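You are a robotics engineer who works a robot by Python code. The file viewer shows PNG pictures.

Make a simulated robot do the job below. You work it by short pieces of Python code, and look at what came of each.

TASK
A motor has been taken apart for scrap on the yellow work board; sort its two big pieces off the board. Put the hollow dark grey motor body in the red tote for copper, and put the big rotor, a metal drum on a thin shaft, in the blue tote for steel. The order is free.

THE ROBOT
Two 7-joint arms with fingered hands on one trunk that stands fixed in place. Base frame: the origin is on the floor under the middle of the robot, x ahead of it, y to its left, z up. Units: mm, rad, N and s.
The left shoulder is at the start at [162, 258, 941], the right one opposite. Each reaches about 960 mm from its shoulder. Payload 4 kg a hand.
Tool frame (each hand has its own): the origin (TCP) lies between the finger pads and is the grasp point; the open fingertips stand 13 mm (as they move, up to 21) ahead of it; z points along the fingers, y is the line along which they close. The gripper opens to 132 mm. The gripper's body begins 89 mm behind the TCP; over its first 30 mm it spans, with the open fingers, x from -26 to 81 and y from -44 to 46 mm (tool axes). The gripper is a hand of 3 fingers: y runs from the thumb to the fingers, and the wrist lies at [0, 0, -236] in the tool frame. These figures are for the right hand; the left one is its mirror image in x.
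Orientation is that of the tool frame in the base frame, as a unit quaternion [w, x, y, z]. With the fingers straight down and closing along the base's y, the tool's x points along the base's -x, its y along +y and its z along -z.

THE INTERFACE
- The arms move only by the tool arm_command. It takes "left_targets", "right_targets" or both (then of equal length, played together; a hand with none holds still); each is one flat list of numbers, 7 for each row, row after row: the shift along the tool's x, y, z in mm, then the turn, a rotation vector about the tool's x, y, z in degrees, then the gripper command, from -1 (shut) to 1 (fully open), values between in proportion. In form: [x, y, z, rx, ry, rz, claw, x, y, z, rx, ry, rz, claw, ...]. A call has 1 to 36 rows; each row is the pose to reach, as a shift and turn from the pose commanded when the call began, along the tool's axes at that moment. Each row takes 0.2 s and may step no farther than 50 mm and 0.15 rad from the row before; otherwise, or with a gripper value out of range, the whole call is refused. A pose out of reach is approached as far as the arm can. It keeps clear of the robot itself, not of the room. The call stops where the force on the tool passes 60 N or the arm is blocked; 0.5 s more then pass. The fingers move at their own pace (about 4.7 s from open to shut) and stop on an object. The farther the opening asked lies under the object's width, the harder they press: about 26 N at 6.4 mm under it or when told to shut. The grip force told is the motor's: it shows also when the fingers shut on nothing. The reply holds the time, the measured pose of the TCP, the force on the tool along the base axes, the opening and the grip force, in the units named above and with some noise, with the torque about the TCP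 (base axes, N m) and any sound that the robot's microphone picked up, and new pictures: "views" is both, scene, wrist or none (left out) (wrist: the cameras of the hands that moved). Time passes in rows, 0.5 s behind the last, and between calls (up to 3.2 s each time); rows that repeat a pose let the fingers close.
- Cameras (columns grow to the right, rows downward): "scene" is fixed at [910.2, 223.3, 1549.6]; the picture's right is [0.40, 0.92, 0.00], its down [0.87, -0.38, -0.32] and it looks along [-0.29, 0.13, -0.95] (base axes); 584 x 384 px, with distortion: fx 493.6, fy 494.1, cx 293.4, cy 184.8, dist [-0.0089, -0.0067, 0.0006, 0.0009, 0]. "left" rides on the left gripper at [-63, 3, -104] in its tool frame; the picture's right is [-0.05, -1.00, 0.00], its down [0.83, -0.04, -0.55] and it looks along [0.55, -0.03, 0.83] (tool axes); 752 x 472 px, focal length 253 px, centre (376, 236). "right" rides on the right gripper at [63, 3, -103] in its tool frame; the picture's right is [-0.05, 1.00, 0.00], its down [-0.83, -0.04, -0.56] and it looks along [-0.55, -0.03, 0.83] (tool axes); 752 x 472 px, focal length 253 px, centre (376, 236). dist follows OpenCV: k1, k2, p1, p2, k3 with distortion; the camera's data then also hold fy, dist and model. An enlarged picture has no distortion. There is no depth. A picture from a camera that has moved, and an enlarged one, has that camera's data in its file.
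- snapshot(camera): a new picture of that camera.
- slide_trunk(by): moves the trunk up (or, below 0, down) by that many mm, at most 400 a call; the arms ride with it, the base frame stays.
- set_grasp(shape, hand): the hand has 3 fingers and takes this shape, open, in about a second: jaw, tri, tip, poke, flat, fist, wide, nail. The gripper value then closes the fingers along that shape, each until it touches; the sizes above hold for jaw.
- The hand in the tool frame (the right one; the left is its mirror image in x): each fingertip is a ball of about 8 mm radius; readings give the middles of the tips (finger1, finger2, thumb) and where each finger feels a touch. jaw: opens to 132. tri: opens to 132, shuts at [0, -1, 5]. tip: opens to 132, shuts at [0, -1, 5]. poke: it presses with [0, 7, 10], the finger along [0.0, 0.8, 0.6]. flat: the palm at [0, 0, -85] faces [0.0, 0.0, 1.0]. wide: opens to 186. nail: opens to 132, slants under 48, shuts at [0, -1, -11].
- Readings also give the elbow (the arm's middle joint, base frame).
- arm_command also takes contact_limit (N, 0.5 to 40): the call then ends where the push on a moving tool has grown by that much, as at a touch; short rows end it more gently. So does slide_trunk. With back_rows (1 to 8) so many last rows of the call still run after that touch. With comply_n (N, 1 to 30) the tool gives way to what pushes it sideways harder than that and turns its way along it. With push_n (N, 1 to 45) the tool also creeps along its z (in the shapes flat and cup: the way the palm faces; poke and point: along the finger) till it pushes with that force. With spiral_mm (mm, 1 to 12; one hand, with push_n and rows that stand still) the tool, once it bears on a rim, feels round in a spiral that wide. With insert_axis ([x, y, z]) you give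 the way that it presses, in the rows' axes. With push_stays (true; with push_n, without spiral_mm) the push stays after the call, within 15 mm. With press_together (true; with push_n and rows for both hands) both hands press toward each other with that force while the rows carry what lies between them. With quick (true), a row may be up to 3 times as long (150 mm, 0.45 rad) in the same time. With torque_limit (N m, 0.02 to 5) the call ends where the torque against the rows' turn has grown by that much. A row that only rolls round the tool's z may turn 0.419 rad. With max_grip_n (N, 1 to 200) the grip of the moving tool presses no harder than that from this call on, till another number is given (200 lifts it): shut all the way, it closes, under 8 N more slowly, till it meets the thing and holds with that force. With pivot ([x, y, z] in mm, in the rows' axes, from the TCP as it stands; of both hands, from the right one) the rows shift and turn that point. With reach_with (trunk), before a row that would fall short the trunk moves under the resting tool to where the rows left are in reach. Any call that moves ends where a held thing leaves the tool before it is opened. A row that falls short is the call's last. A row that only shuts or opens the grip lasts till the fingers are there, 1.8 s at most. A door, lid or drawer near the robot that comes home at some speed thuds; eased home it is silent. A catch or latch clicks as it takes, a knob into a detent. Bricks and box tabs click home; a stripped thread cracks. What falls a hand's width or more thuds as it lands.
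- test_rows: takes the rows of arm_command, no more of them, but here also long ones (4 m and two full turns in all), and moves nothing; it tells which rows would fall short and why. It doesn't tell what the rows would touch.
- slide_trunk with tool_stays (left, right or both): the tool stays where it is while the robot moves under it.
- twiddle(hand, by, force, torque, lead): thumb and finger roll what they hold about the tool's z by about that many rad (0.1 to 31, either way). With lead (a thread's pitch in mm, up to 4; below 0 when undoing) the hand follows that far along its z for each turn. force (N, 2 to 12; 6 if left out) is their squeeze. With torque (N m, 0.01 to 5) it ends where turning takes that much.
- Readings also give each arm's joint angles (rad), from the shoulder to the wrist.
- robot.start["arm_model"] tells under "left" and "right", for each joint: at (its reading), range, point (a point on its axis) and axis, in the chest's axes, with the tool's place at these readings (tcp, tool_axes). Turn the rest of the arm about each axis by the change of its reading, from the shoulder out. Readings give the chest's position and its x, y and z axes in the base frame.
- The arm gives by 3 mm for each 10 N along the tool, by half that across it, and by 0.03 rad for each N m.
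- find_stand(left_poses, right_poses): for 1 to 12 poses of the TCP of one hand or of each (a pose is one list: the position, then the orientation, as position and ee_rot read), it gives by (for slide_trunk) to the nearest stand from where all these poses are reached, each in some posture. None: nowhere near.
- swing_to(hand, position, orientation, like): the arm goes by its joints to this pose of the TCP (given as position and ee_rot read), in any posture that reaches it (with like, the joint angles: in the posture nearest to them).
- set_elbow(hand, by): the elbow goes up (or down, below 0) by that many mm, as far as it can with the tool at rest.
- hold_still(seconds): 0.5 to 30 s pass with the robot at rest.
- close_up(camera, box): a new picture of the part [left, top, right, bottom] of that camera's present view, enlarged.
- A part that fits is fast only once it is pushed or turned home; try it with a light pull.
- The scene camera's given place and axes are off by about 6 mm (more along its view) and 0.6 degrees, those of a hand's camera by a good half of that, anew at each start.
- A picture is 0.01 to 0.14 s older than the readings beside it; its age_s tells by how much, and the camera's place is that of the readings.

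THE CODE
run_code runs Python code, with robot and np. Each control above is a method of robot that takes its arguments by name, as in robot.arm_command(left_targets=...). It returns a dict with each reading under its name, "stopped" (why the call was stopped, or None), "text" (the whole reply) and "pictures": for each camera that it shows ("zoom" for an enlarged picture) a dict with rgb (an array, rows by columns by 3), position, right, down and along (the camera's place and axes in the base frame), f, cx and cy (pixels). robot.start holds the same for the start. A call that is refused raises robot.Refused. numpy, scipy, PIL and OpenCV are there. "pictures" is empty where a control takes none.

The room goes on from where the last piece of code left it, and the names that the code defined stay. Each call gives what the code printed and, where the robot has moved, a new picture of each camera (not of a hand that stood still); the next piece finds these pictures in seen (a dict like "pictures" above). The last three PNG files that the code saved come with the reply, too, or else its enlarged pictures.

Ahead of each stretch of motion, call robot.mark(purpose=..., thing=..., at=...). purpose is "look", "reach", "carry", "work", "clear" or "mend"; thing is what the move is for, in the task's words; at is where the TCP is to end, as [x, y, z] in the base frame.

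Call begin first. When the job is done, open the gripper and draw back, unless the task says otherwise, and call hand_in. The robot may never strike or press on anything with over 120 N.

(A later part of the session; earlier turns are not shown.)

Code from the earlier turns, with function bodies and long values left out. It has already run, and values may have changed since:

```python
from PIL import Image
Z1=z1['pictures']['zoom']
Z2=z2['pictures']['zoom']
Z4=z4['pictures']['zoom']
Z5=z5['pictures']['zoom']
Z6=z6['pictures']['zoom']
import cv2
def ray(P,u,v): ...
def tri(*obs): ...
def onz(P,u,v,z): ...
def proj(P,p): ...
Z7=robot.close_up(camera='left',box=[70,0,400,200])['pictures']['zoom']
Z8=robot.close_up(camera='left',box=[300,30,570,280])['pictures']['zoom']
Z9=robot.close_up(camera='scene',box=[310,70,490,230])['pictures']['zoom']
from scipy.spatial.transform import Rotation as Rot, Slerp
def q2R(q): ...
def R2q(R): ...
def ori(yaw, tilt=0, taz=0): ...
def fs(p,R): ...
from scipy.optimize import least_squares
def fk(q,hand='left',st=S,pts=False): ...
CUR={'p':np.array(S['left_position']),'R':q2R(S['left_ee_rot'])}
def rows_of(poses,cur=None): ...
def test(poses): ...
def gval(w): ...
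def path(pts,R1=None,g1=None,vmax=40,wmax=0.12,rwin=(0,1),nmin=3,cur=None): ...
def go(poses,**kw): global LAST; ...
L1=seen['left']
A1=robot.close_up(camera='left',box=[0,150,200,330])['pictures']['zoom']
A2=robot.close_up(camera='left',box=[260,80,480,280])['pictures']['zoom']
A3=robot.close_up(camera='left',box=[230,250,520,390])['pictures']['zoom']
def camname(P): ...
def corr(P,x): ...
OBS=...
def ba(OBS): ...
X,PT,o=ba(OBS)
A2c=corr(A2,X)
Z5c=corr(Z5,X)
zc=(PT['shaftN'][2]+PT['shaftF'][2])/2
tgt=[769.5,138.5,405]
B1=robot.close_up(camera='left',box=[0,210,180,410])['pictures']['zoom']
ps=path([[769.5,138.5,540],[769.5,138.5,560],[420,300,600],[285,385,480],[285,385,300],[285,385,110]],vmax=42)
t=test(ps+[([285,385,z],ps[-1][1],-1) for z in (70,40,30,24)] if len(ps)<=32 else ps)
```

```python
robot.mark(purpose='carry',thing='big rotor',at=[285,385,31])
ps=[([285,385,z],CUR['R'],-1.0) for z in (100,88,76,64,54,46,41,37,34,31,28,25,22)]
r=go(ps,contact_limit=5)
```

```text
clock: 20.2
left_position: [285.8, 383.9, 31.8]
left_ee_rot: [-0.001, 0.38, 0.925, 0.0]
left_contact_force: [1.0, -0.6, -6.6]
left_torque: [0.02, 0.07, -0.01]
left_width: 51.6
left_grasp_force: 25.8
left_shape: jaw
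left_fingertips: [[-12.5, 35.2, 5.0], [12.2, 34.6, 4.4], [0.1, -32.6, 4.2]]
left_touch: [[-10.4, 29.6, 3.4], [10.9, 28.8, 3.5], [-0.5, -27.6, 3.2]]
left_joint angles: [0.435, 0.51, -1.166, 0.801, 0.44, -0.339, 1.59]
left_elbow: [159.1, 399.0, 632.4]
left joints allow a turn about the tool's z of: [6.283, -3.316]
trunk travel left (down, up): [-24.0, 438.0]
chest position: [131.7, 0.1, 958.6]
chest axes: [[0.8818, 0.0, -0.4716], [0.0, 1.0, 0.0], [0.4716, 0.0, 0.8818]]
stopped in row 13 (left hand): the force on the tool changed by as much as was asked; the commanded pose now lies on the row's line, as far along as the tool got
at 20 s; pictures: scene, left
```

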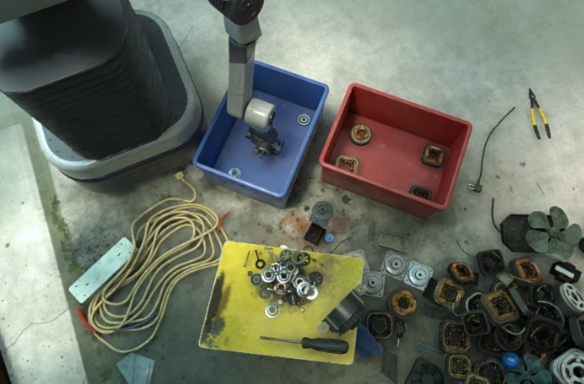

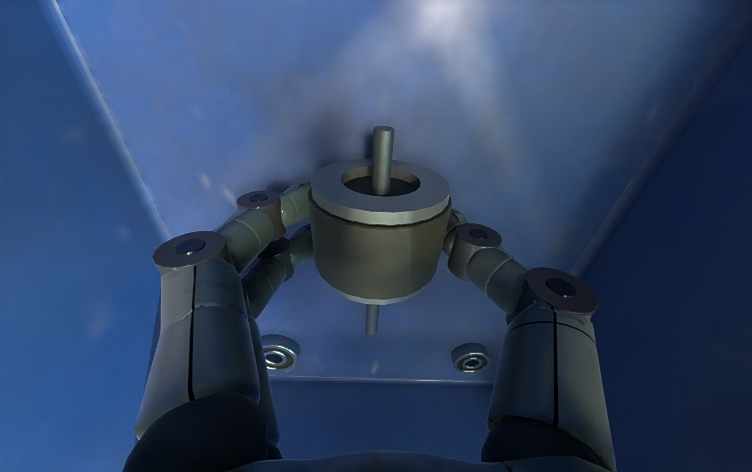

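```python
A1c,B1c,Z4c=corr(A1,X),corr(B1,X),corr(Z4,X)
def bodyR(x):
    return Rot.from_euler('z',x[3],degrees=True)*Rot.from_euler('x',x[4],degrees=True)
def bp(x,l): return x[:3]+bodyR(x).apply(l)
def res(x):
    h=x[5];ex,ey,ez=x[6:9];out=[]
    for P,l,uv in [(A1c,[0,-h,h],(232,226)),(A1c,[0,h,h],(261,411)),(A1c,[0,-h,-h],(441,102)),(B1c,[0,-h,-h],(127,105)),(B1c,[0,h,-h],(171,276)),
                   (Z4c,[0,-h,h],(180,222)),(Z4c,[0,h,h],(328,66)),(A1c,[ex,-ey,ez],(232,116)),(Z4c,[ex,-ey,ez],(161,283)),(Z4c,[ex,ey,ez],(380,57))]:
        out+=list(proj(P,bp(x,l))-uv)
    return np.array(out)
o=least_squares(res,[863,350,425,20,0,36,10,58,20]);XB=o.x;print(XB.round(1),o.fun.round(1))
def draw(P,name,curves):
    im=np.ascontiguousarray(np.clip((P['rgb']/255.)**0.6*255,0,255).astype(np.uint8));im=cv2.resize(im,None,fx=1.6,fy=1.6,interpolation=cv2.INTER_CUBIC)
    for c,col in curves:
        uv=np.array([proj(P,p) for p in c])*1.6
        cv2.polylines(im,[uv.round().astype(np.int32)],False,col,1)
    Image.fromarray(im).save(name)
th=np.linspace(0,2*np.pi,60)
def circ(ax,r): return [bp(XB,[ax,r*np.cos(t),r*np.sin(t)]) for t in th]
cv=[(circ(0,46),(255,0,0)),(circ(0,40),(255,255,0)),(circ(40,45),(0,255,0)),(circ(58,16),(0,255,255))]
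draw(A1c,'a.png',cv);draw(Z4c,'b.png',cv);draw(B1c,'c.png',cv)
```

```text
[8.629e+02 3.432e+02 4.279e+02 2.150e+01 7.000e-01 3.830e+01 1.150e+01
 5.770e+01 2.130e+01] [-1.5 -0.1 -2.9 -0.7 -2.8  3.2  2.4 -0.6  0.8 -2.8 -0.9 -3.  -2.8  0.3
  0.  -0.   1.2  0.7 -0.8 -1.1]
at 20 s; pictures: a.png, b.png, c.png
```

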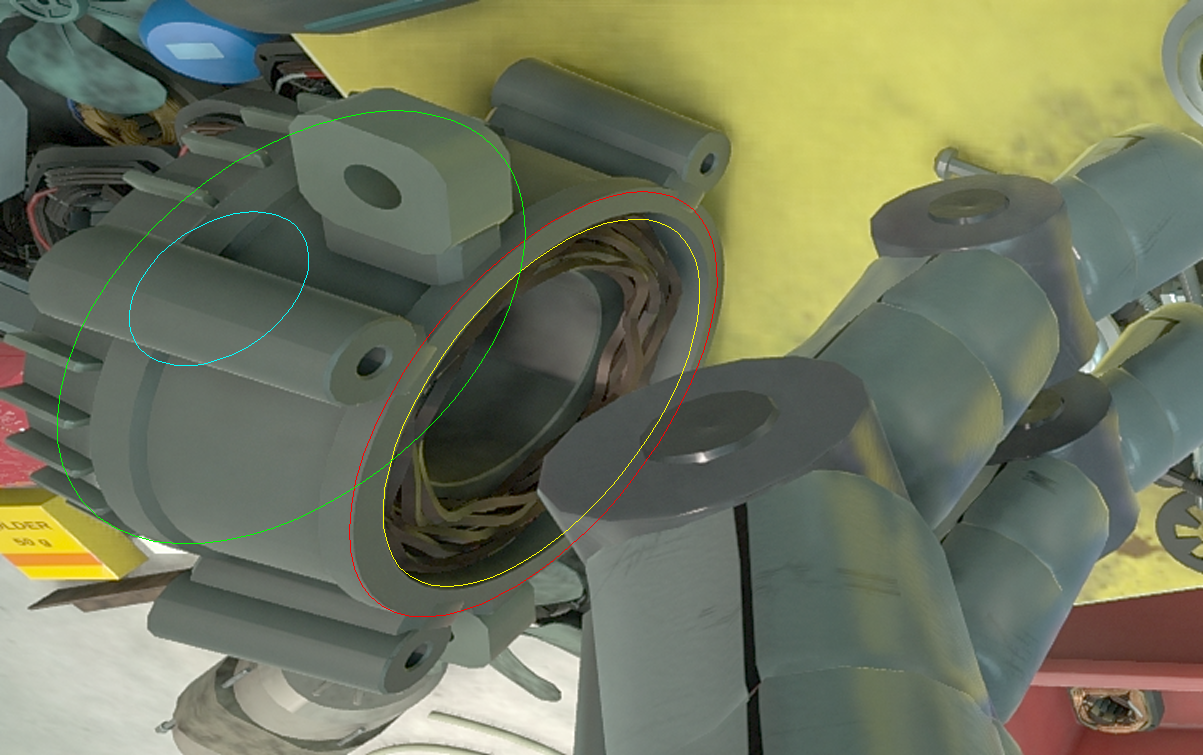

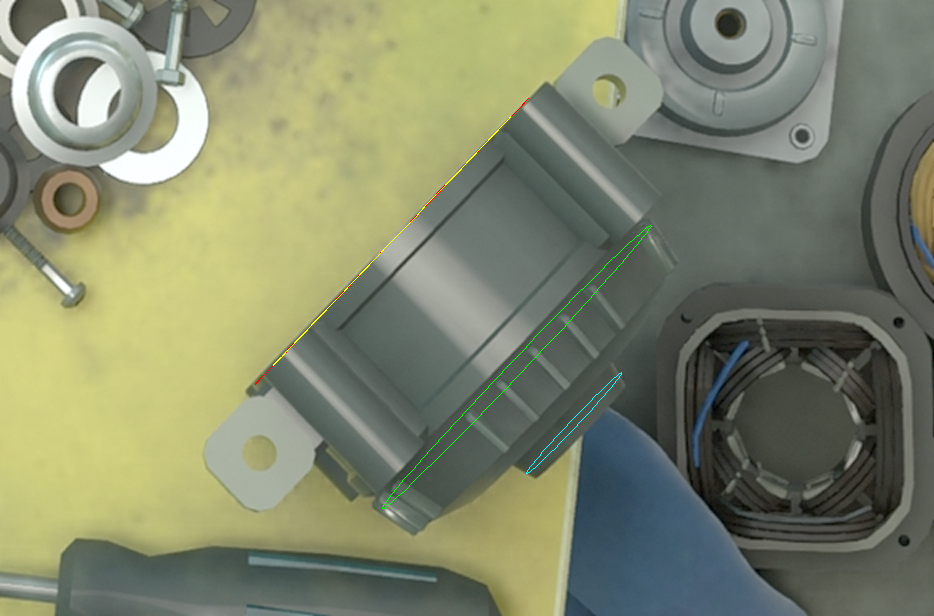

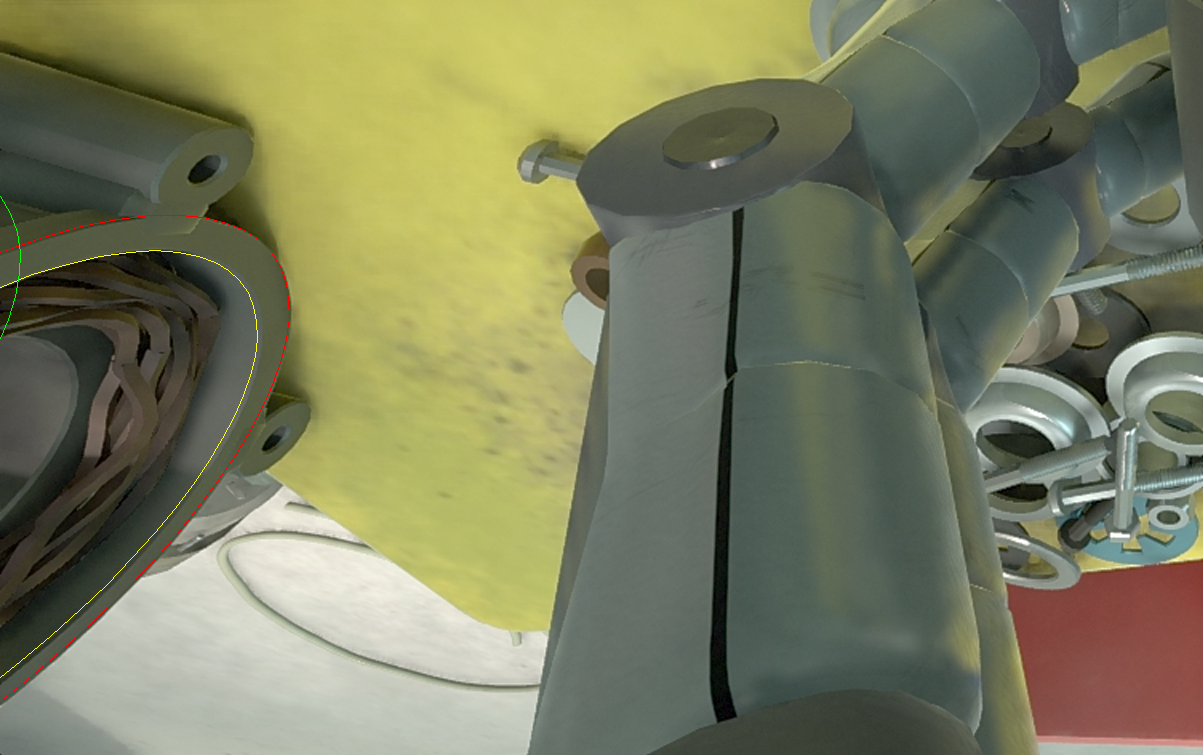

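```python
CUR.update(p=np.array([285,385,31.8]),R=ori(-44.7))
RG=ori(21.5,15,21.5);zg=RG.as_matrix()[:,2]
tipc=bp(XB,[21,0,32.5]);G=tipc-5*zg;H=G-75*zg
print(G.round(1),H.round(1))
robot.mark(purpose='clear',thing='big rotor',at=[290,385,230])
c=dict(CUR);c['g']=gval(80)
up=[([285,385,z],CUR['R'],gval(w)) for z,w in ((38,82),(54,85),(78,88),(110,92),(148,96))]+[([287,385,190],CUR['R'],gval(100)),([292,385,230],CUR['R'],gval(104))]
ps=[(CUR['p'].copy(),CUR['R'],gval(80))]+up
c=dict(p=np.array(up[-1][0],float),R=CUR['R'],g=gval(104))
ps2=path([[310,385,480],[560,360,640],H-70*zg,H],RG,gval(110),vmax=44,rwin=(0.05,.9),cur=c)
print(len(ps2),np.array([p[0] for p in ps2]).round().tolist())
t=test(ps+ps2+[(G,RG,gval(110))]);print(t)
if t.startswith('every'):
    r=go(ps,views='wrist');L3=r['pictures']['left'];Image.fromarray(L3['rgb']).save('l3.png')
    if not r['stopped']:
        robot.mark(purpose='reach',thing='hollow dark grey motor body',at=[float(v) for v in H])
        r=go(ps2)
```

```text
[881.4 350.1 465.2] [863.3 343.  537.6]
22 [[292.0, 385.0, 236.0], [295.0, 385.0, 254.0], [300.0, 385.0, 281.0], [309.0, 384.0, 316.0], [325.0, 383.0, 354.0], [346.0, 381.0, 391.0], [371.0, 378.0, 425.0], [400.0, 376.0, 457.0], [432.0, 373.0, 485.0], [467.0, 370.0, 509.0], [503.0, 367.0, 531.0], [542.0, 363.0, 548.0], [582.0, 360.0, 563.0], [623.0, 357.0, 574.0], [665.0, 353.0, 581.0], [708.0, 350.0, 585.0], [750.0, 347.0, 585.0], [791.0, 344.0, 580.0], [825.0, 343.0, 570.0], [850.0, 342.0, 557.0], [861.0, 343.0, 543.0], [863.0, 343.0, 538.0]]
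every row is in reach
left fingertips at the last pose, as now bent (base frame): [[880.0, 388.0, 464.0], [859.0, 378.0, 457.0], [894.0, 320.0, 462.0]]
clock: 23.4
left_position: [290.8, 383.4, 229.6]
left_ee_rot: [-0.001, 0.38, 0.925, 0.0]
left_contact_force: [-0.2, 0.1, 0.5]
left_torque: [-0.01, 0.05, 0.01]
left_width: 102.3
left_grasp_force: 0.1
left_shape: jaw
left_fingertips: [[-11.7, 59.2, 4.8], [13.1, 59.9, 4.5], [0.4, -61.3, 4.0]]
left_joint angles: [0.152, 1.096, -0.99, 1.819, 0.281, -0.723, 1.892]
left_elbow: [119.8, 545.9, 765.7]
left joints allow a turn about the tool's z of: [5.76, -2.443]
trunk travel left (down, up): [-24.0, 438.0]
chest position: [131.2, 0.2, 959.0]
chest axes: [[0.8822, -0.0001, -0.4708], [0.0, 1.0, -0.0001], [0.4708, 0.0001, 0.8822]]
clock: 28.8
left_position: [862.6, 343.6, 538.0]
left_ee_rot: [0.128, -0.185, 0.974, 0.025]
left_contact_force: [-1.2, 0.1, 0.2]
left_torque: [-0.03, -0.02, -0.02]
left_width: 109.9
left_grasp_force: 0.1
left_shape: jaw
left_fingertips: [[-11.9, 63.6, 6.4], [12.1, 63.0, 4.6], [-0.1, -63.5, 4.3]]
left_joint angles: [1.386, 0.452, -0.819, 1.105, 0.675, -1.428, 2.356]
left_elbow: [422.9, 383.5, 761.0]
left joints allow a turn about the tool's z of: [5.585, -1.047]
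trunk travel left (down, up): [-24.0, 438.0]
chest position: [134.2, 0.1, 958.6]
chest axes: [[0.8809, 0.0002, -0.4734], [0.0, 1.0, 0.0005], [0.4734, -0.0005, 0.8809]]
at 29 s; pictures: scene, left, l3.png
```

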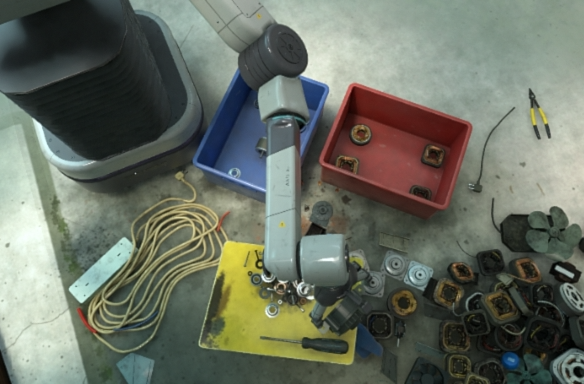

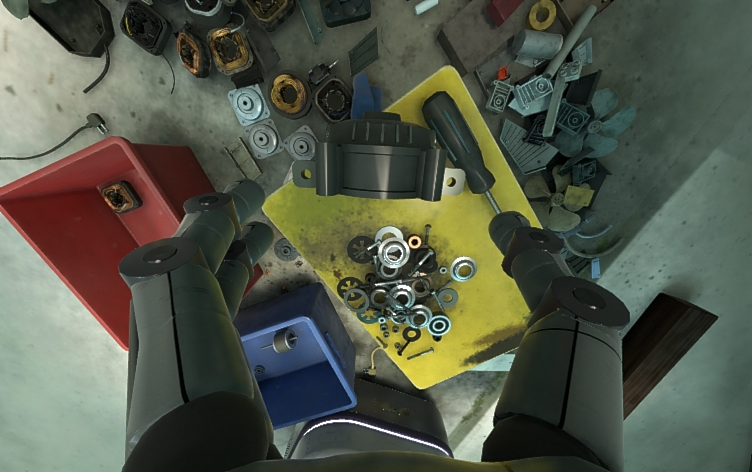

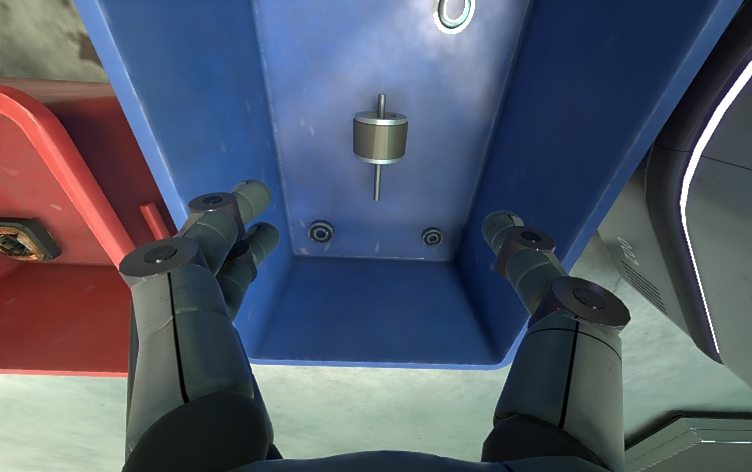

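```python
L4=seen['left']
C1=robot.close_up(camera='left',box=[280,95,480,220])['pictures']['zoom']
C2=robot.close_up(camera='left',box=[0,120,280,360])['pictures']['zoom']
C1c=corr(C1,X)
h=XB[5];ex,ey,ez=XB[6:9]
cv=[(circ(0,46),(255,0,0)),(circ(36,46),(0,255,0)),(circ(58,16),(0,255,255))]
for s in(-1,1):
    cv.append(([bp(XB,[ex+4*np.cos(t),s*ey+4*np.sin(t),ez]) for t in th],(255,255,0)))
    cv.append(([bp(XB,l) for l in [[0,s*h-6,h],[38,s*h-6,h],[38,s*h+6,h],[0,s*h+6,h],[0,s*h-6,h]]],(255,0,255)))
draw(C1c,'a.png',cv);Image.fromarray(C1['rgb']).save('b.png');Image.fromarray(C2['rgb']).save('c.png')
```

```text
at 29 s; pictures: a.png, b.png, c.png
```

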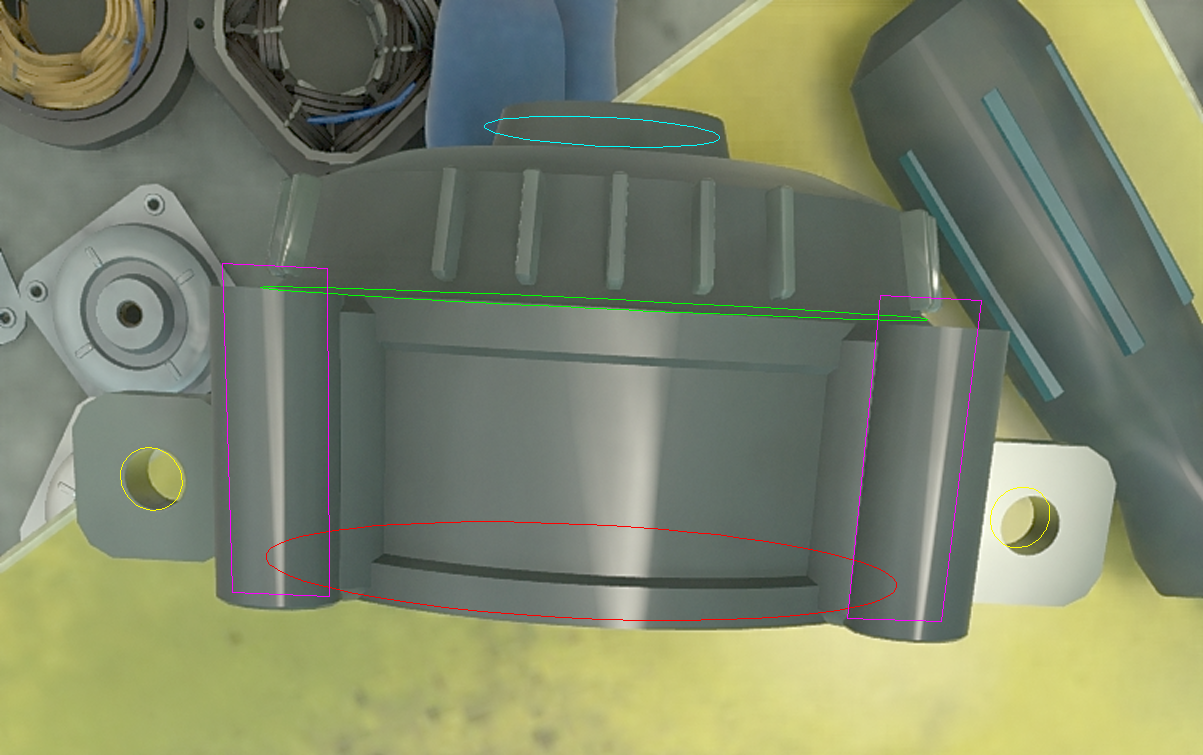

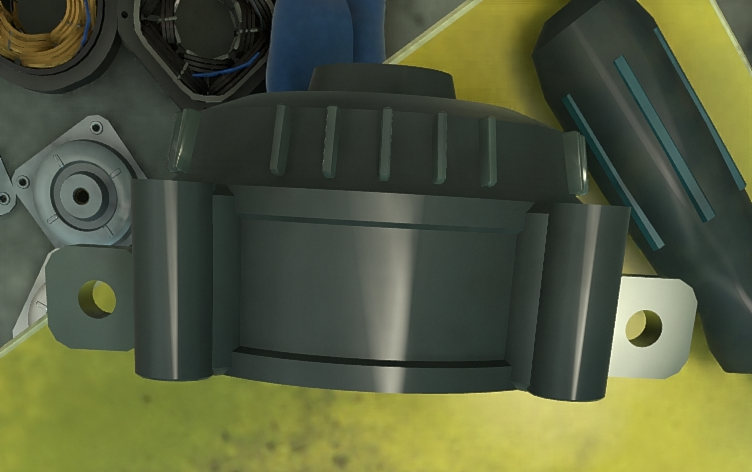

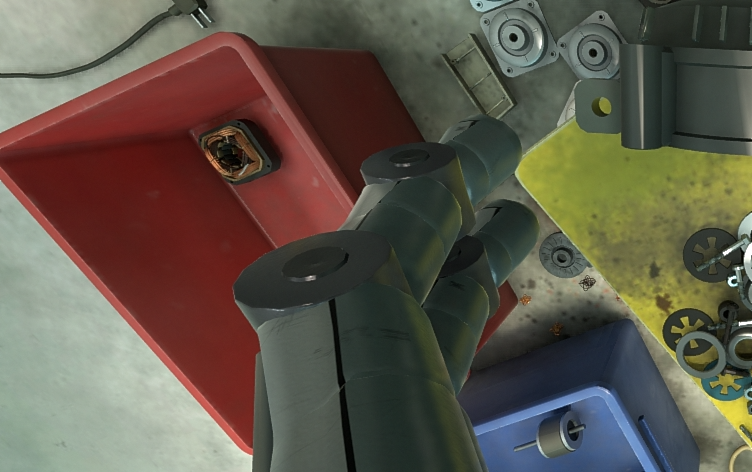

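```python
def res2(x):
    h=x[5];ex,ey,ez=x[6:9];Lb=x[9];out=list(res(x))
    for P,l,uv in [(C1c,[ex,ey,ez],(97,299)),(C1c,[ex,-ey,ez],(644,328)),(C1c,[0,h,h],(175,373)),(C1c,[0,-h,h],(566,393)),(C1c,[Lb,h,h],(173,181)),(C1c,[Lb,-h,h],(589,205))]:
        out+=list(proj(P,bp(x,l))-uv)
    return np.array(out)
o=least_squares(res2,np.r_[XB,36]);XB2=o.x;print(XB2.round(1),o.fun.round(1))
RG=ori(XB2[3],15,XB2[3]);zg=RG.as_matrix()[:,2]
tipc=bp(XB2,[18.5,0,XB2[8]+11.5]);G=tipc-5*zg;print(G)
robot.mark(purpose='reach',thing='hollow dark grey motor body',at=[float(v) for v in G])
ps=path([G-35*zg,G],RG,gval(108),vmax=12)
r=go(ps,contact_limit=4)
if not r['stopped']:
    r=go([(CUR['p'],CUR['R'],-1.0)])
```

```text
[8.627e+02 3.424e+02 4.285e+02 2.100e+01 4.000e-01 3.860e+01 1.170e+01
 5.790e+01 2.130e+01 3.560e+01] [-2.8  1.1 -4.6  1.1 -1.4  1.8  2.9 -1.7  0.7 -3.2 -4.  -2.9 -3.6  0.2
 -0.7 -0.2 -1.9  1.  -1.5 -0.1 -0.6  0.1 -1.5 -0.5  1.   0.1 -1.9 -0.7
  1.   0.3 -1.8 -0.5]
[878.83732913 348.33291753 466.21706111]
clock: 32.9
left_position: [878.5, 347.7, 466.0]
left_ee_rot: [0.127, -0.181, 0.975, 0.024]
left_contact_force: [0.2, 0.1, 0.8]
left_torque: [0.0, 0.03, 0.01]
left_width: 110.0
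left_grasp_force: 0.1
left_shape: jaw
left_fingertips: [[-12.2, 62.4, 6.0], [12.1, 63.0, 4.6], [-0.2, -62.4, 3.8]]
left_joint angles: [1.419, 0.326, -0.859, 0.778, 0.667, -1.223, 2.258]
left_elbow: [439.1, 344.1, 763.3]
left joints allow a turn about the tool's z of: [5.411, -0.873]
trunk travel left (down, up): [-24.0, 438.0]
chest position: [134.3, -0.0, 958.6]
chest axes: [[0.8808, 0.0003, -0.4734], [0.0, 1.0, 0.0007], [0.4734, -0.0006, 0.8808]]
clock: 34.8
left_position: [879.0, 348.5, 465.9]
left_ee_rot: [0.126, -0.18, 0.975, 0.025]
left_contact_force: [0.9, 0.3, -0.1]
left_mean force: [-0.01, 0.41, -0.11]
left_torque: [0.03, 0.04, 0.01]
left_width: 85.0
left_grasp_force: 26.1
left_shape: jaw
left_fingertips: [[-11.6, 52.2, 4.9], [12.4, 49.7, 4.9], [-0.2, -52.2, 3.8]]
left_touch: [[-11.7, 46.8, 4.1], [12.0, 47.0, 6.2], [0.4, -46.8, 1.0]]
left_joint angles: [1.421, 0.326, -0.86, 0.775, 0.667, -1.225, 2.258]
left_elbow: [439.1, 344.1, 763.3]
left joints allow a turn about the tool's z of: [5.411, -0.873]
trunk travel left (down, up): [-24.0, 438.0]
chest position: [134.4, -0.1, 958.6]
chest axes: [[0.8808, 0.0002, -0.4735], [0.0001, 1.0, 0.0007], [0.4735, -0.0006, 0.8808]]
at 35 s; pictures: scene, left
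```

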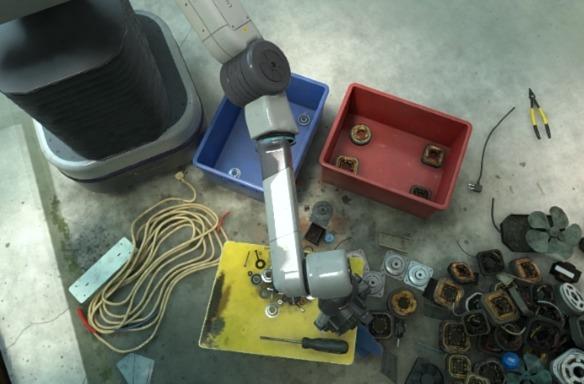

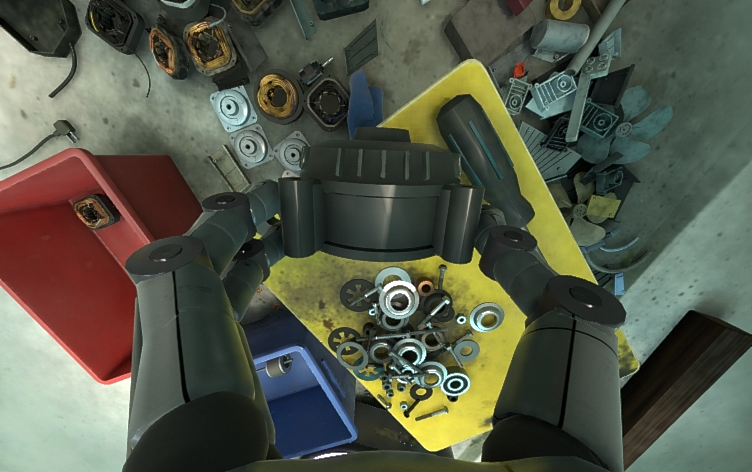

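```python
U=G+np.array([-14,-2,70])
robot.mark(purpose='carry',thing='hollow dark grey motor body',at=[float(v) for v in U])
r=go(path([G+[0,0,40],U],vmax=13))
```

```text
clock: 36.0
left_position: [871.5, 349.4, 514.6]
left_ee_rot: [0.128, -0.181, 0.975, 0.024]
left_contact_force: [0.7, 0.0, -0.4]
left_torque: [-0.01, -0.03, 0.01]
left_width: 31.2
left_grasp_force: 0.0
left_shape: jaw
left_fingertips: [[-11.7, 24.2, 4.5], [12.2, 22.5, 5.1], [0.6, -22.7, 4.4]]
left_joint angles: [1.403, 0.419, -0.843, 0.995, 0.682, -1.356, 2.316]
left_elbow: [428.7, 378.0, 764.0]
left joints allow a turn about the tool's z of: [5.411, -1.047]
trunk travel left (down, up): [-24.0, 438.0]
chest position: [134.2, 0.1, 958.7]
chest axes: [[0.881, 0.0002, -0.4732], [0.0, 1.0, 0.0005], [0.4732, -0.0004, 0.881]]
stopped in row 5 (left hand): the held thing left the tool; the commanded pose is now the measured one
at 36 s; pictures: scene, left
```

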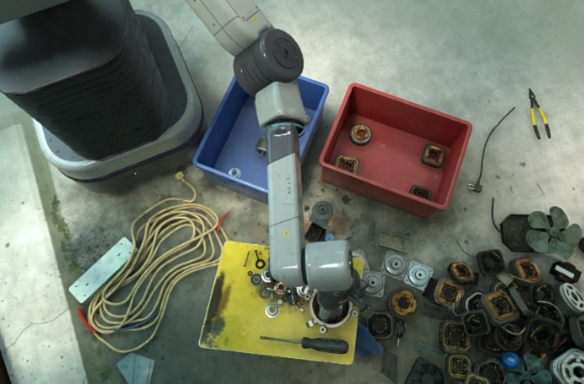

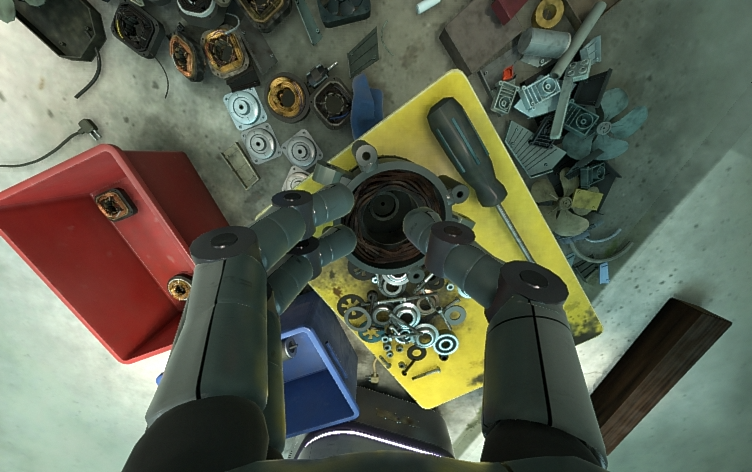

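```python
L5=seen['left'];L5a=r['pictures'].get('left')
print(r['pictures'].keys())
s=robot.snapshot(camera='left');print(s['text'])
D1=robot.close_up(camera='left',box=[280,120,500,300])['pictures']['zoom']
D2=robot.close_up(camera='scene',box=[190,230,390,370])['pictures']['zoom']
D3=robot.close_up(camera='scene',box=[285,275,375,340])['pictures']['zoom']
draw(D1,'a.png',[]);draw(D3,'b.png',[])
Image.fromarray(np.vstack([Z1['rgb'],D2['rgb']])).resize((876,1155)).save('c.png')
```

```text
dict_keys([])
taken
at 37 s; pictures: a.png, b.png, c.png
```

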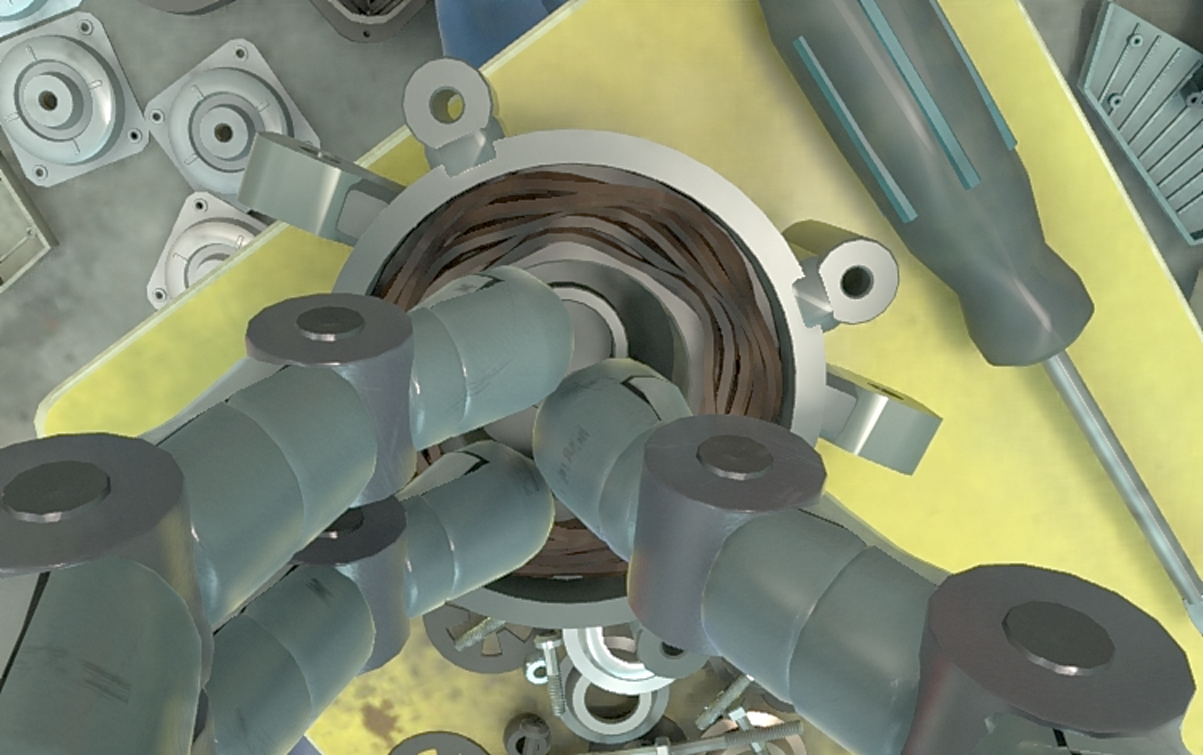

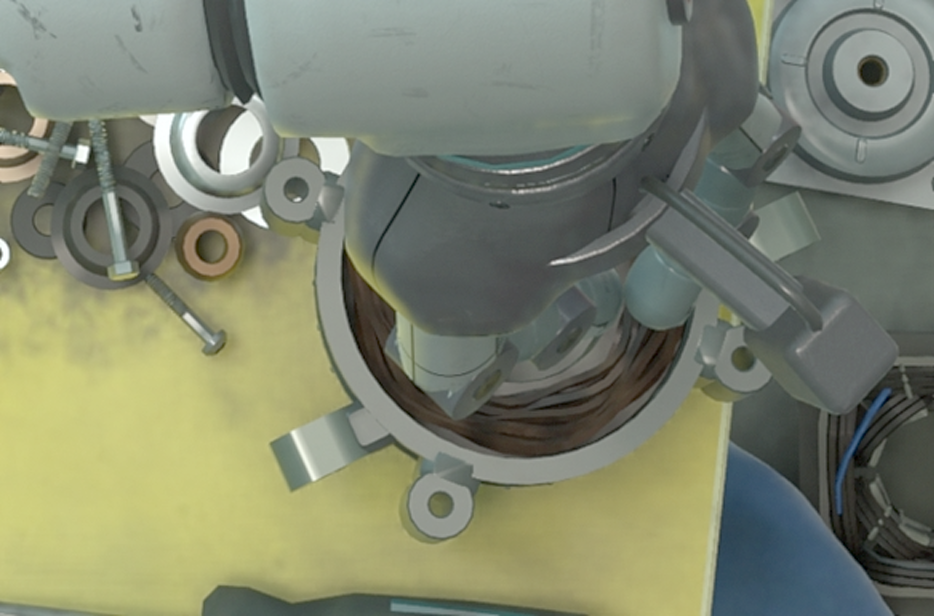

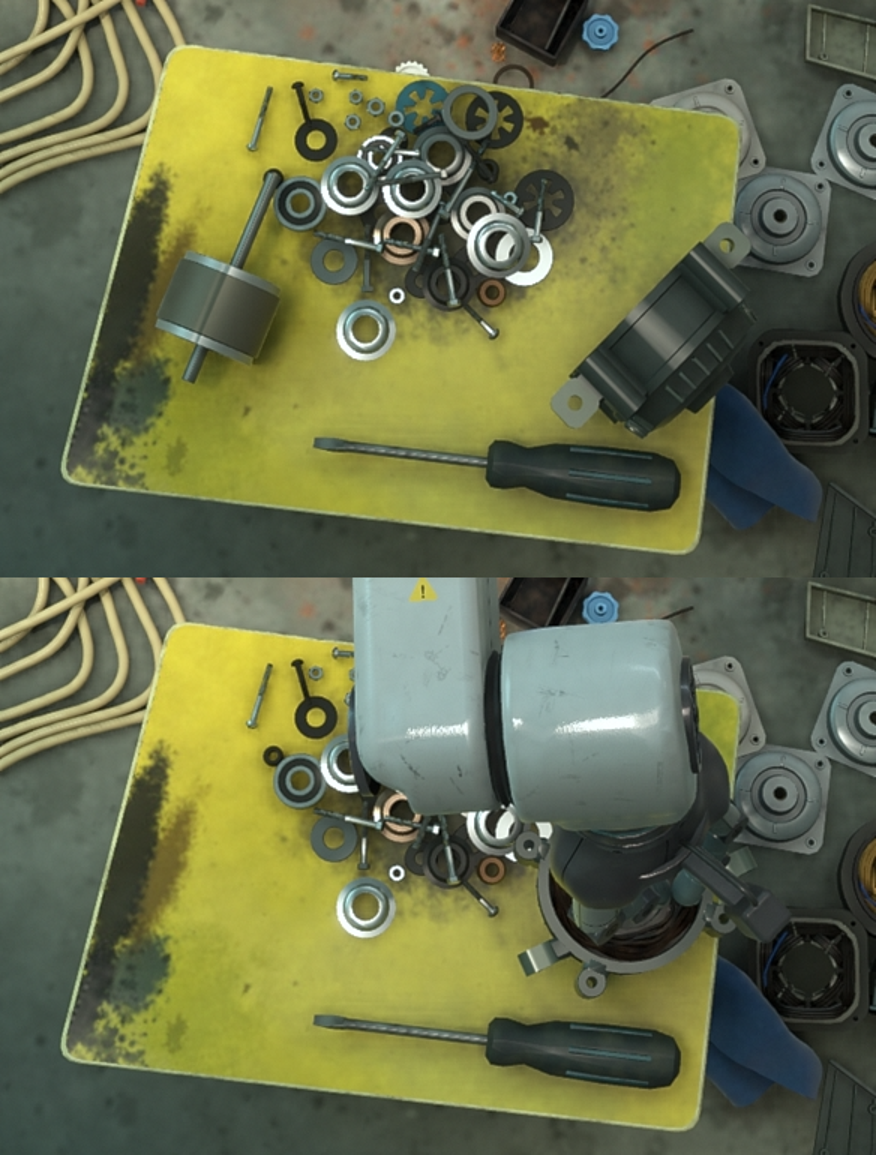

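```python
D1c,D3c=corr(D1,X),corr(D3,X);h=XB2[5]
def bR(x): return Rot.from_rotvec(np.radians([x[4],x[5],0]))*Rot.from_euler('z',x[3],degrees=True)*Rot.from_euler('y',90,degrees=True)
def bq(x,l): return x[:3]+bR(x).apply(l)
ob=[(D1c,[0,h,h],(447,103)),(D1c,[0,-h,h],(855,282)),(D1c,[0,-h,-h],(673,645)),(D3c,[0,h,h],(742,359)),(D3c,[0,-h,h],(440,504)),(D3c,[0,-h,-h],(296,188))]
for w in (0.0,100):
    o=least_squares(lambda x:np.r_[np.concatenate([proj(P,bq(x,l))-np.array(uv)/1.6 for P,l,uv in ob]),w*x[4:6]],[866,335,439,0,0,0]);print(o.x.round(1),o.fun.round(1))
XN=o.x
cv=[([bq(XN,[a,r*np.cos(t),r*np.sin(t)]) for t in th],c) for a,r,c in[(0,46,(255,0,0)),(0,40,(255,255,0))]]
draw(D1c,'a.png',cv);draw(D3c,'b.png',cv)
print(CUR)
for t in (8,10,12,14):
    Rn=ori(XN[3]-90,t,6);Gn=bq(XN,[22,0,0])-4.5*Rn.as_matrix()[:,2]
    print(t,Gn.round(1),test([(CUR['p'],Rn,0.7),(Gn+[0,0,24],Rn,.7),(Gn,Rn,0.7)]))
```

```text
[8.584e+02 3.399e+02 4.421e+02 1.000e+00 8.000e-01 1.400e+00] [ 1.7 -0.7  0.8 -1.9  1.4 -0.8  0.1 -1.9 -0.4 -2.7  0.5 -1.8  0.   0. ]
[858.4 339.9 441.7   1.1  -0.    0. ] [ 1.4 -0.5  1.8 -1.3  1.  -1.7  0.2 -2.2 -0.1 -3.   0.4 -1.7 -0.   0. ]
{'p': array([871.5, 349.4, 514.6]), 'R': Rotation.from_matrix(array([[-9.01743997e-01, -3.58969796e-01,  2.40828673e-01],
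                            [-3.46686047e-01,  9.33349061e-01,  9.31037861e-02],
                            [-2.58198663e-01,  4.63839512e-04, -9.66091732e-01]])), 'g': -1.0}
8 [857.7 339.9 424.2] every row is in reach
left fingertips at the last pose, as now bent (base frame): [[865.0, 327.0, 419.0], [865.0, 351.0, 421.0], [854.0, 339.0, 420.0]]
10 [857.6 339.8 424.2] every row is in reach
left fingertips at the last pose, as now bent (base frame): [[865.0, 327.0, 419.0], [865.0, 351.0, 421.0], [854.0, 339.0, 420.0]]
12 [857.4 339.8 424.2] every row is in reach
left fingertips at the last pose, as now bent (base frame): [[865.0, 327.0, 420.0], [865.0, 351.0, 421.0], [854.0, 339.0, 419.0]]
14 [857.3 339.8 424.1] every row is in reach
left fingertips at the last pose, as now bent (base frame): [[865.0, 327.0, 420.0], [865.0, 351.0, 421.0], [854.0, 339.0, 419.0]]
at 37 s; pictures: scene, left, a.png, b.png
```

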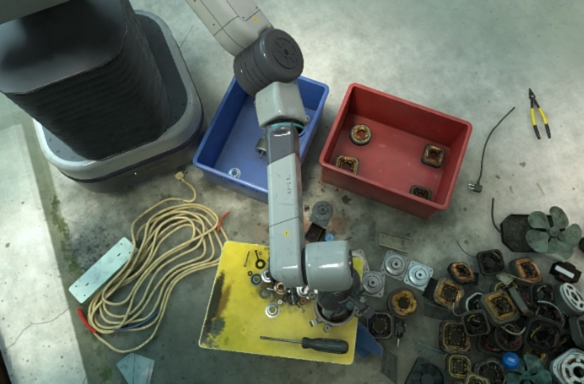

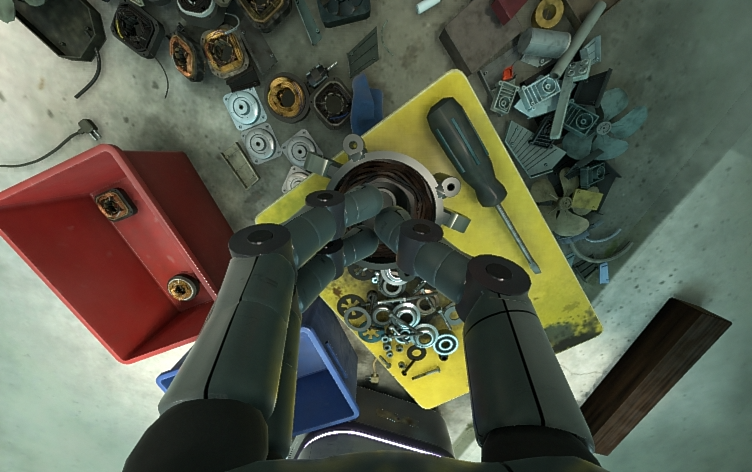

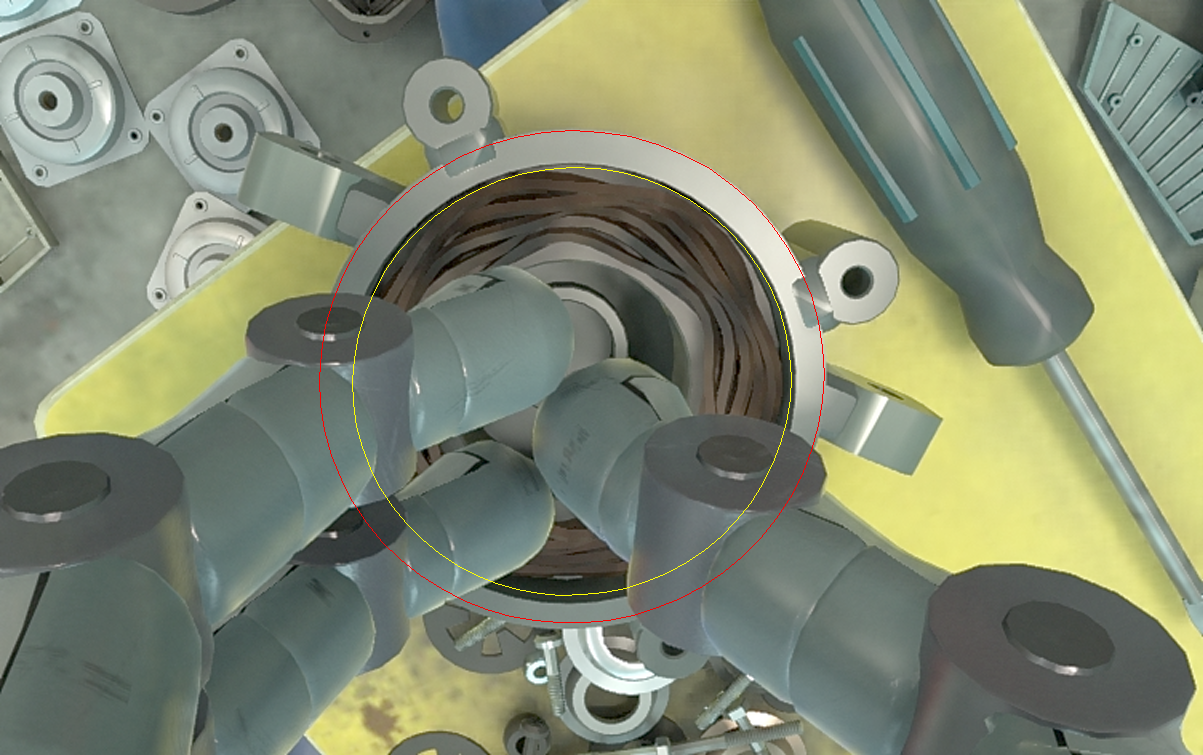

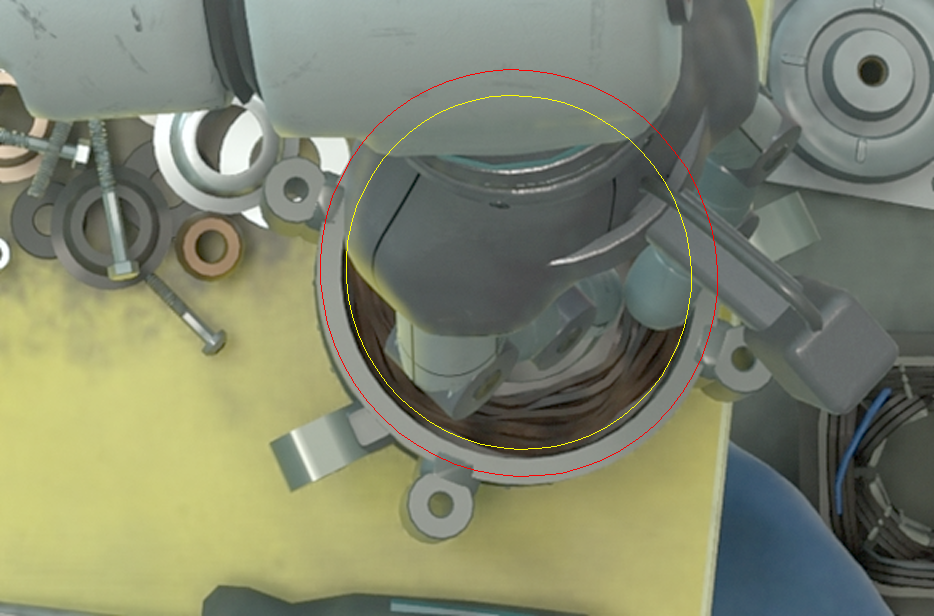

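```python
Rn=ori(XN[3]-90,5,6);zn=Rn.as_matrix()[:,2];Gn=bq(XN,[22,0,0])-4.5*zn
Hn=Gn-78*zn
robot.mark(purpose='mend',thing='hollow dark grey motor body',at=[float(v) for v in Gn])
ps=path([Hn],Rn,gval(114),wmax=0.135)
ps=[(p,R,gval(114)) for p,R,g in ps]
t=test(ps);print(len(ps),t)
if t.startswith('every'):
    r=go(ps)
    if not r['stopped']:
        r=robot.slide_trunk(by=-24);print(r['text']);LAST=r
```

```text
18 every row is in reach
left fingertips at the last pose, as now bent (base frame): [[858.0, 326.0, 497.0], [859.0, 350.0, 498.0], [847.0, 338.0, 498.0]]
clock: 41.2
left_position: [851.7, 339.1, 502.9]
left_ee_rot: [0.029, 0.701, 0.712, 0.033]
left_contact_force: [-1.3, 0.7, 0.1]
left_torque: [-0.04, -0.02, 0.02]
left_width: 111.8
left_grasp_force: 0.0
left_shape: jaw
left_fingertips: [[-12.1, 64.7, 5.0], [12.7, 64.6, 5.1], [0.5, -66.3, 3.7]]
left_joint angles: [1.539, 0.443, -1.07, 0.888, 1.014, -1.381, 0.375]
left_elbow: [449.3, 381.4, 793.6]
left joints allow a turn about the tool's z of: [3.316, -2.793]
trunk travel left (down, up): [-24.0, 438.0]
chest position: [134.3, 0.1, 958.6]
chest axes: [[0.8808, 0.0003, -0.4735], [0.0, 1.0, 0.0005], [0.4735, -0.0005, 0.8808]]
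clock: 42.2
left_position: [849.6, 337.4, 479.8]
left_ee_rot: [0.03, 0.701, 0.712, 0.035]
left_contact_force: [-0.1, -0.1, 0.0]
left_torque: [0.0, -0.01, -0.01]
left_width: 111.8
left_grasp_force: 0.2
left_shape: jaw
left_fingertips: [[-12.1, 64.7, 5.0], [12.7, 64.6, 5.1], [0.5, -66.3, 3.7]]
left_joint angles: [1.398, 0.332, -0.595, 0.979, 0.616, -1.555, 0.276]
left_elbow: [441.2, 351.3, 714.5]
right_position: [691.3, -393.9, 649.6]
right_ee_rot: [0.0, 0.0, 1.0, 0.0]
right_contact_force: [-0.2, -0.1, -0.5]
right_torque: [0.06, 0.05, -0.02]
right_width: 132.1
right_grasp_force: 0.0
right_shape: jaw
right_fingertips: [[11.7, 74.6, 4.8], [-11.6, 74.6, 4.9], [-0.2, -74.9, 4.1]]
right_joint angles: [1.29, 0.932, -0.583, 1.857, 1.185, -1.934, -0.953]
right_elbow: [345.2, -522.6, 770.8]
trunk travel left (down, up): [0.0, 462.0]
chest position: [148.4, -0.9, 928.5]
chest axes: [[0.8553, 0.0004, -0.5182], [0.0, 1.0, 0.0008], [0.5182, -0.0007, 0.8553]]
at 42 s; pictures: scene, right, left
```

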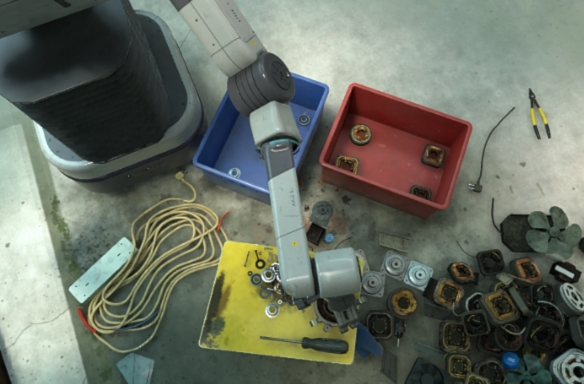

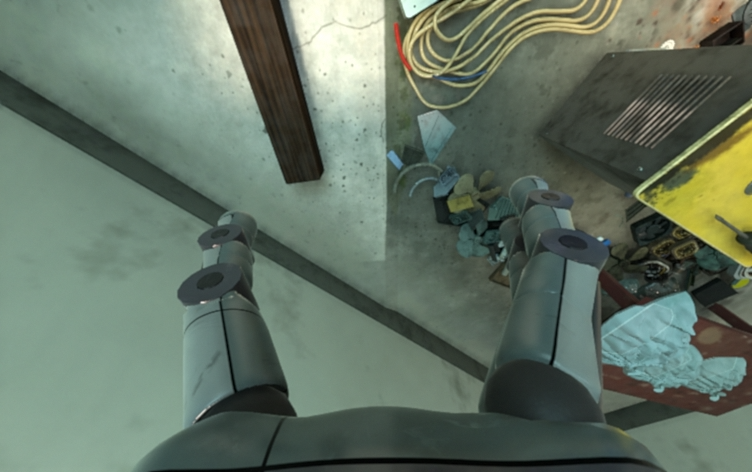

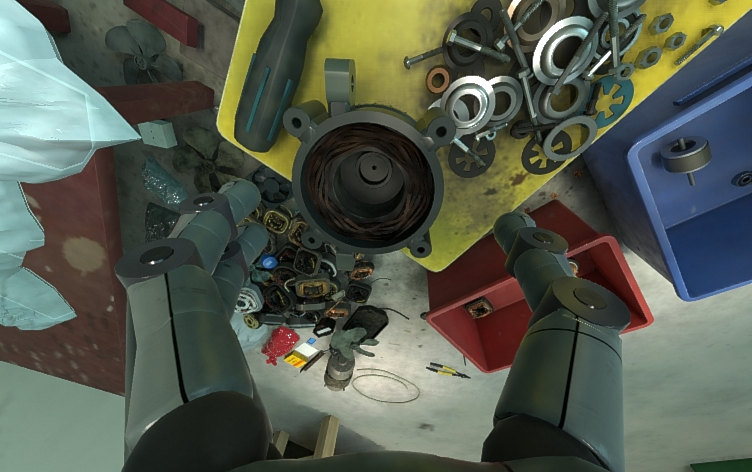

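```python
L6=seen['left'];L6c=corr(L6,X)
E1=robot.close_up(camera='left',box=[260,50,480,270])['pictures']['zoom'];E1c=corr(E1,X)
ob2=[(L6c,[0,-h,h],(296.5,122.5)),(L6c,[0,-h,-h],(441,129.5)),(L6c,[0,h,h],(312,242.5)),(L6c,[0,h,-h],(421,249.5))]
o=least_squares(lambda x:np.r_[np.concatenate([proj(P,bq(x,l))-np.array(uv) for P,l,uv in ob2]),100*x[4:6]],XN);print(o.x.round(1),o.fun.round(1))
cv=[([bq(XN,[a,r_*np.cos(t),r_*np.sin(t)]) for t in th],c) for a,r_,c in[(0,47,(255,0,0)),(0,41,(255,255,0))]]
draw(E1c,'a.png',cv)
CUR.update(p=np.array(LAST['left_position']),R=q2R(LAST['left_ee_rot']))
_,_,P=fk(LAST['left_joint angles'],st=LAST,pts=True);SH=P[1];print(SH)
for t in (0,1,2,3,4):
    R_=ori(XN[3]-90,t,6);z_=R_.as_matrix()[:,2];G_=bq(XN,[24,0,0])-4.5*z_
    print(t,np.linalg.norm(G_-236*z_-SH).round(1),test([(G_,R_,0.7)]).split('\n')[0])
```

```text
[860.8 340.7 443.7   2.    0.   -0. ] [-1.1  0.5  0.3  0.7 -0.  -1.7  1.   0.   0.  -0. ]
[177.59655655 257.01438143 910.10973768]
0 730.6 left hand would fall short: row 1 (row 1: the arm is stretched; short by 9.0 mm and 0.017 rad; no clear posture reaches the last pose from here; it does with the tool turned by [0.384, -0.367, 0.0] rad about the base axes; with reach_with the robot looks for a place from which the rows are in reach)
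1 726.7 every row is in reach
2 722.8 every row is in reach
3 718.9 every row is in reach
4 715.1 every row is in reach
at 42 s; pictures: scene, a.png
```

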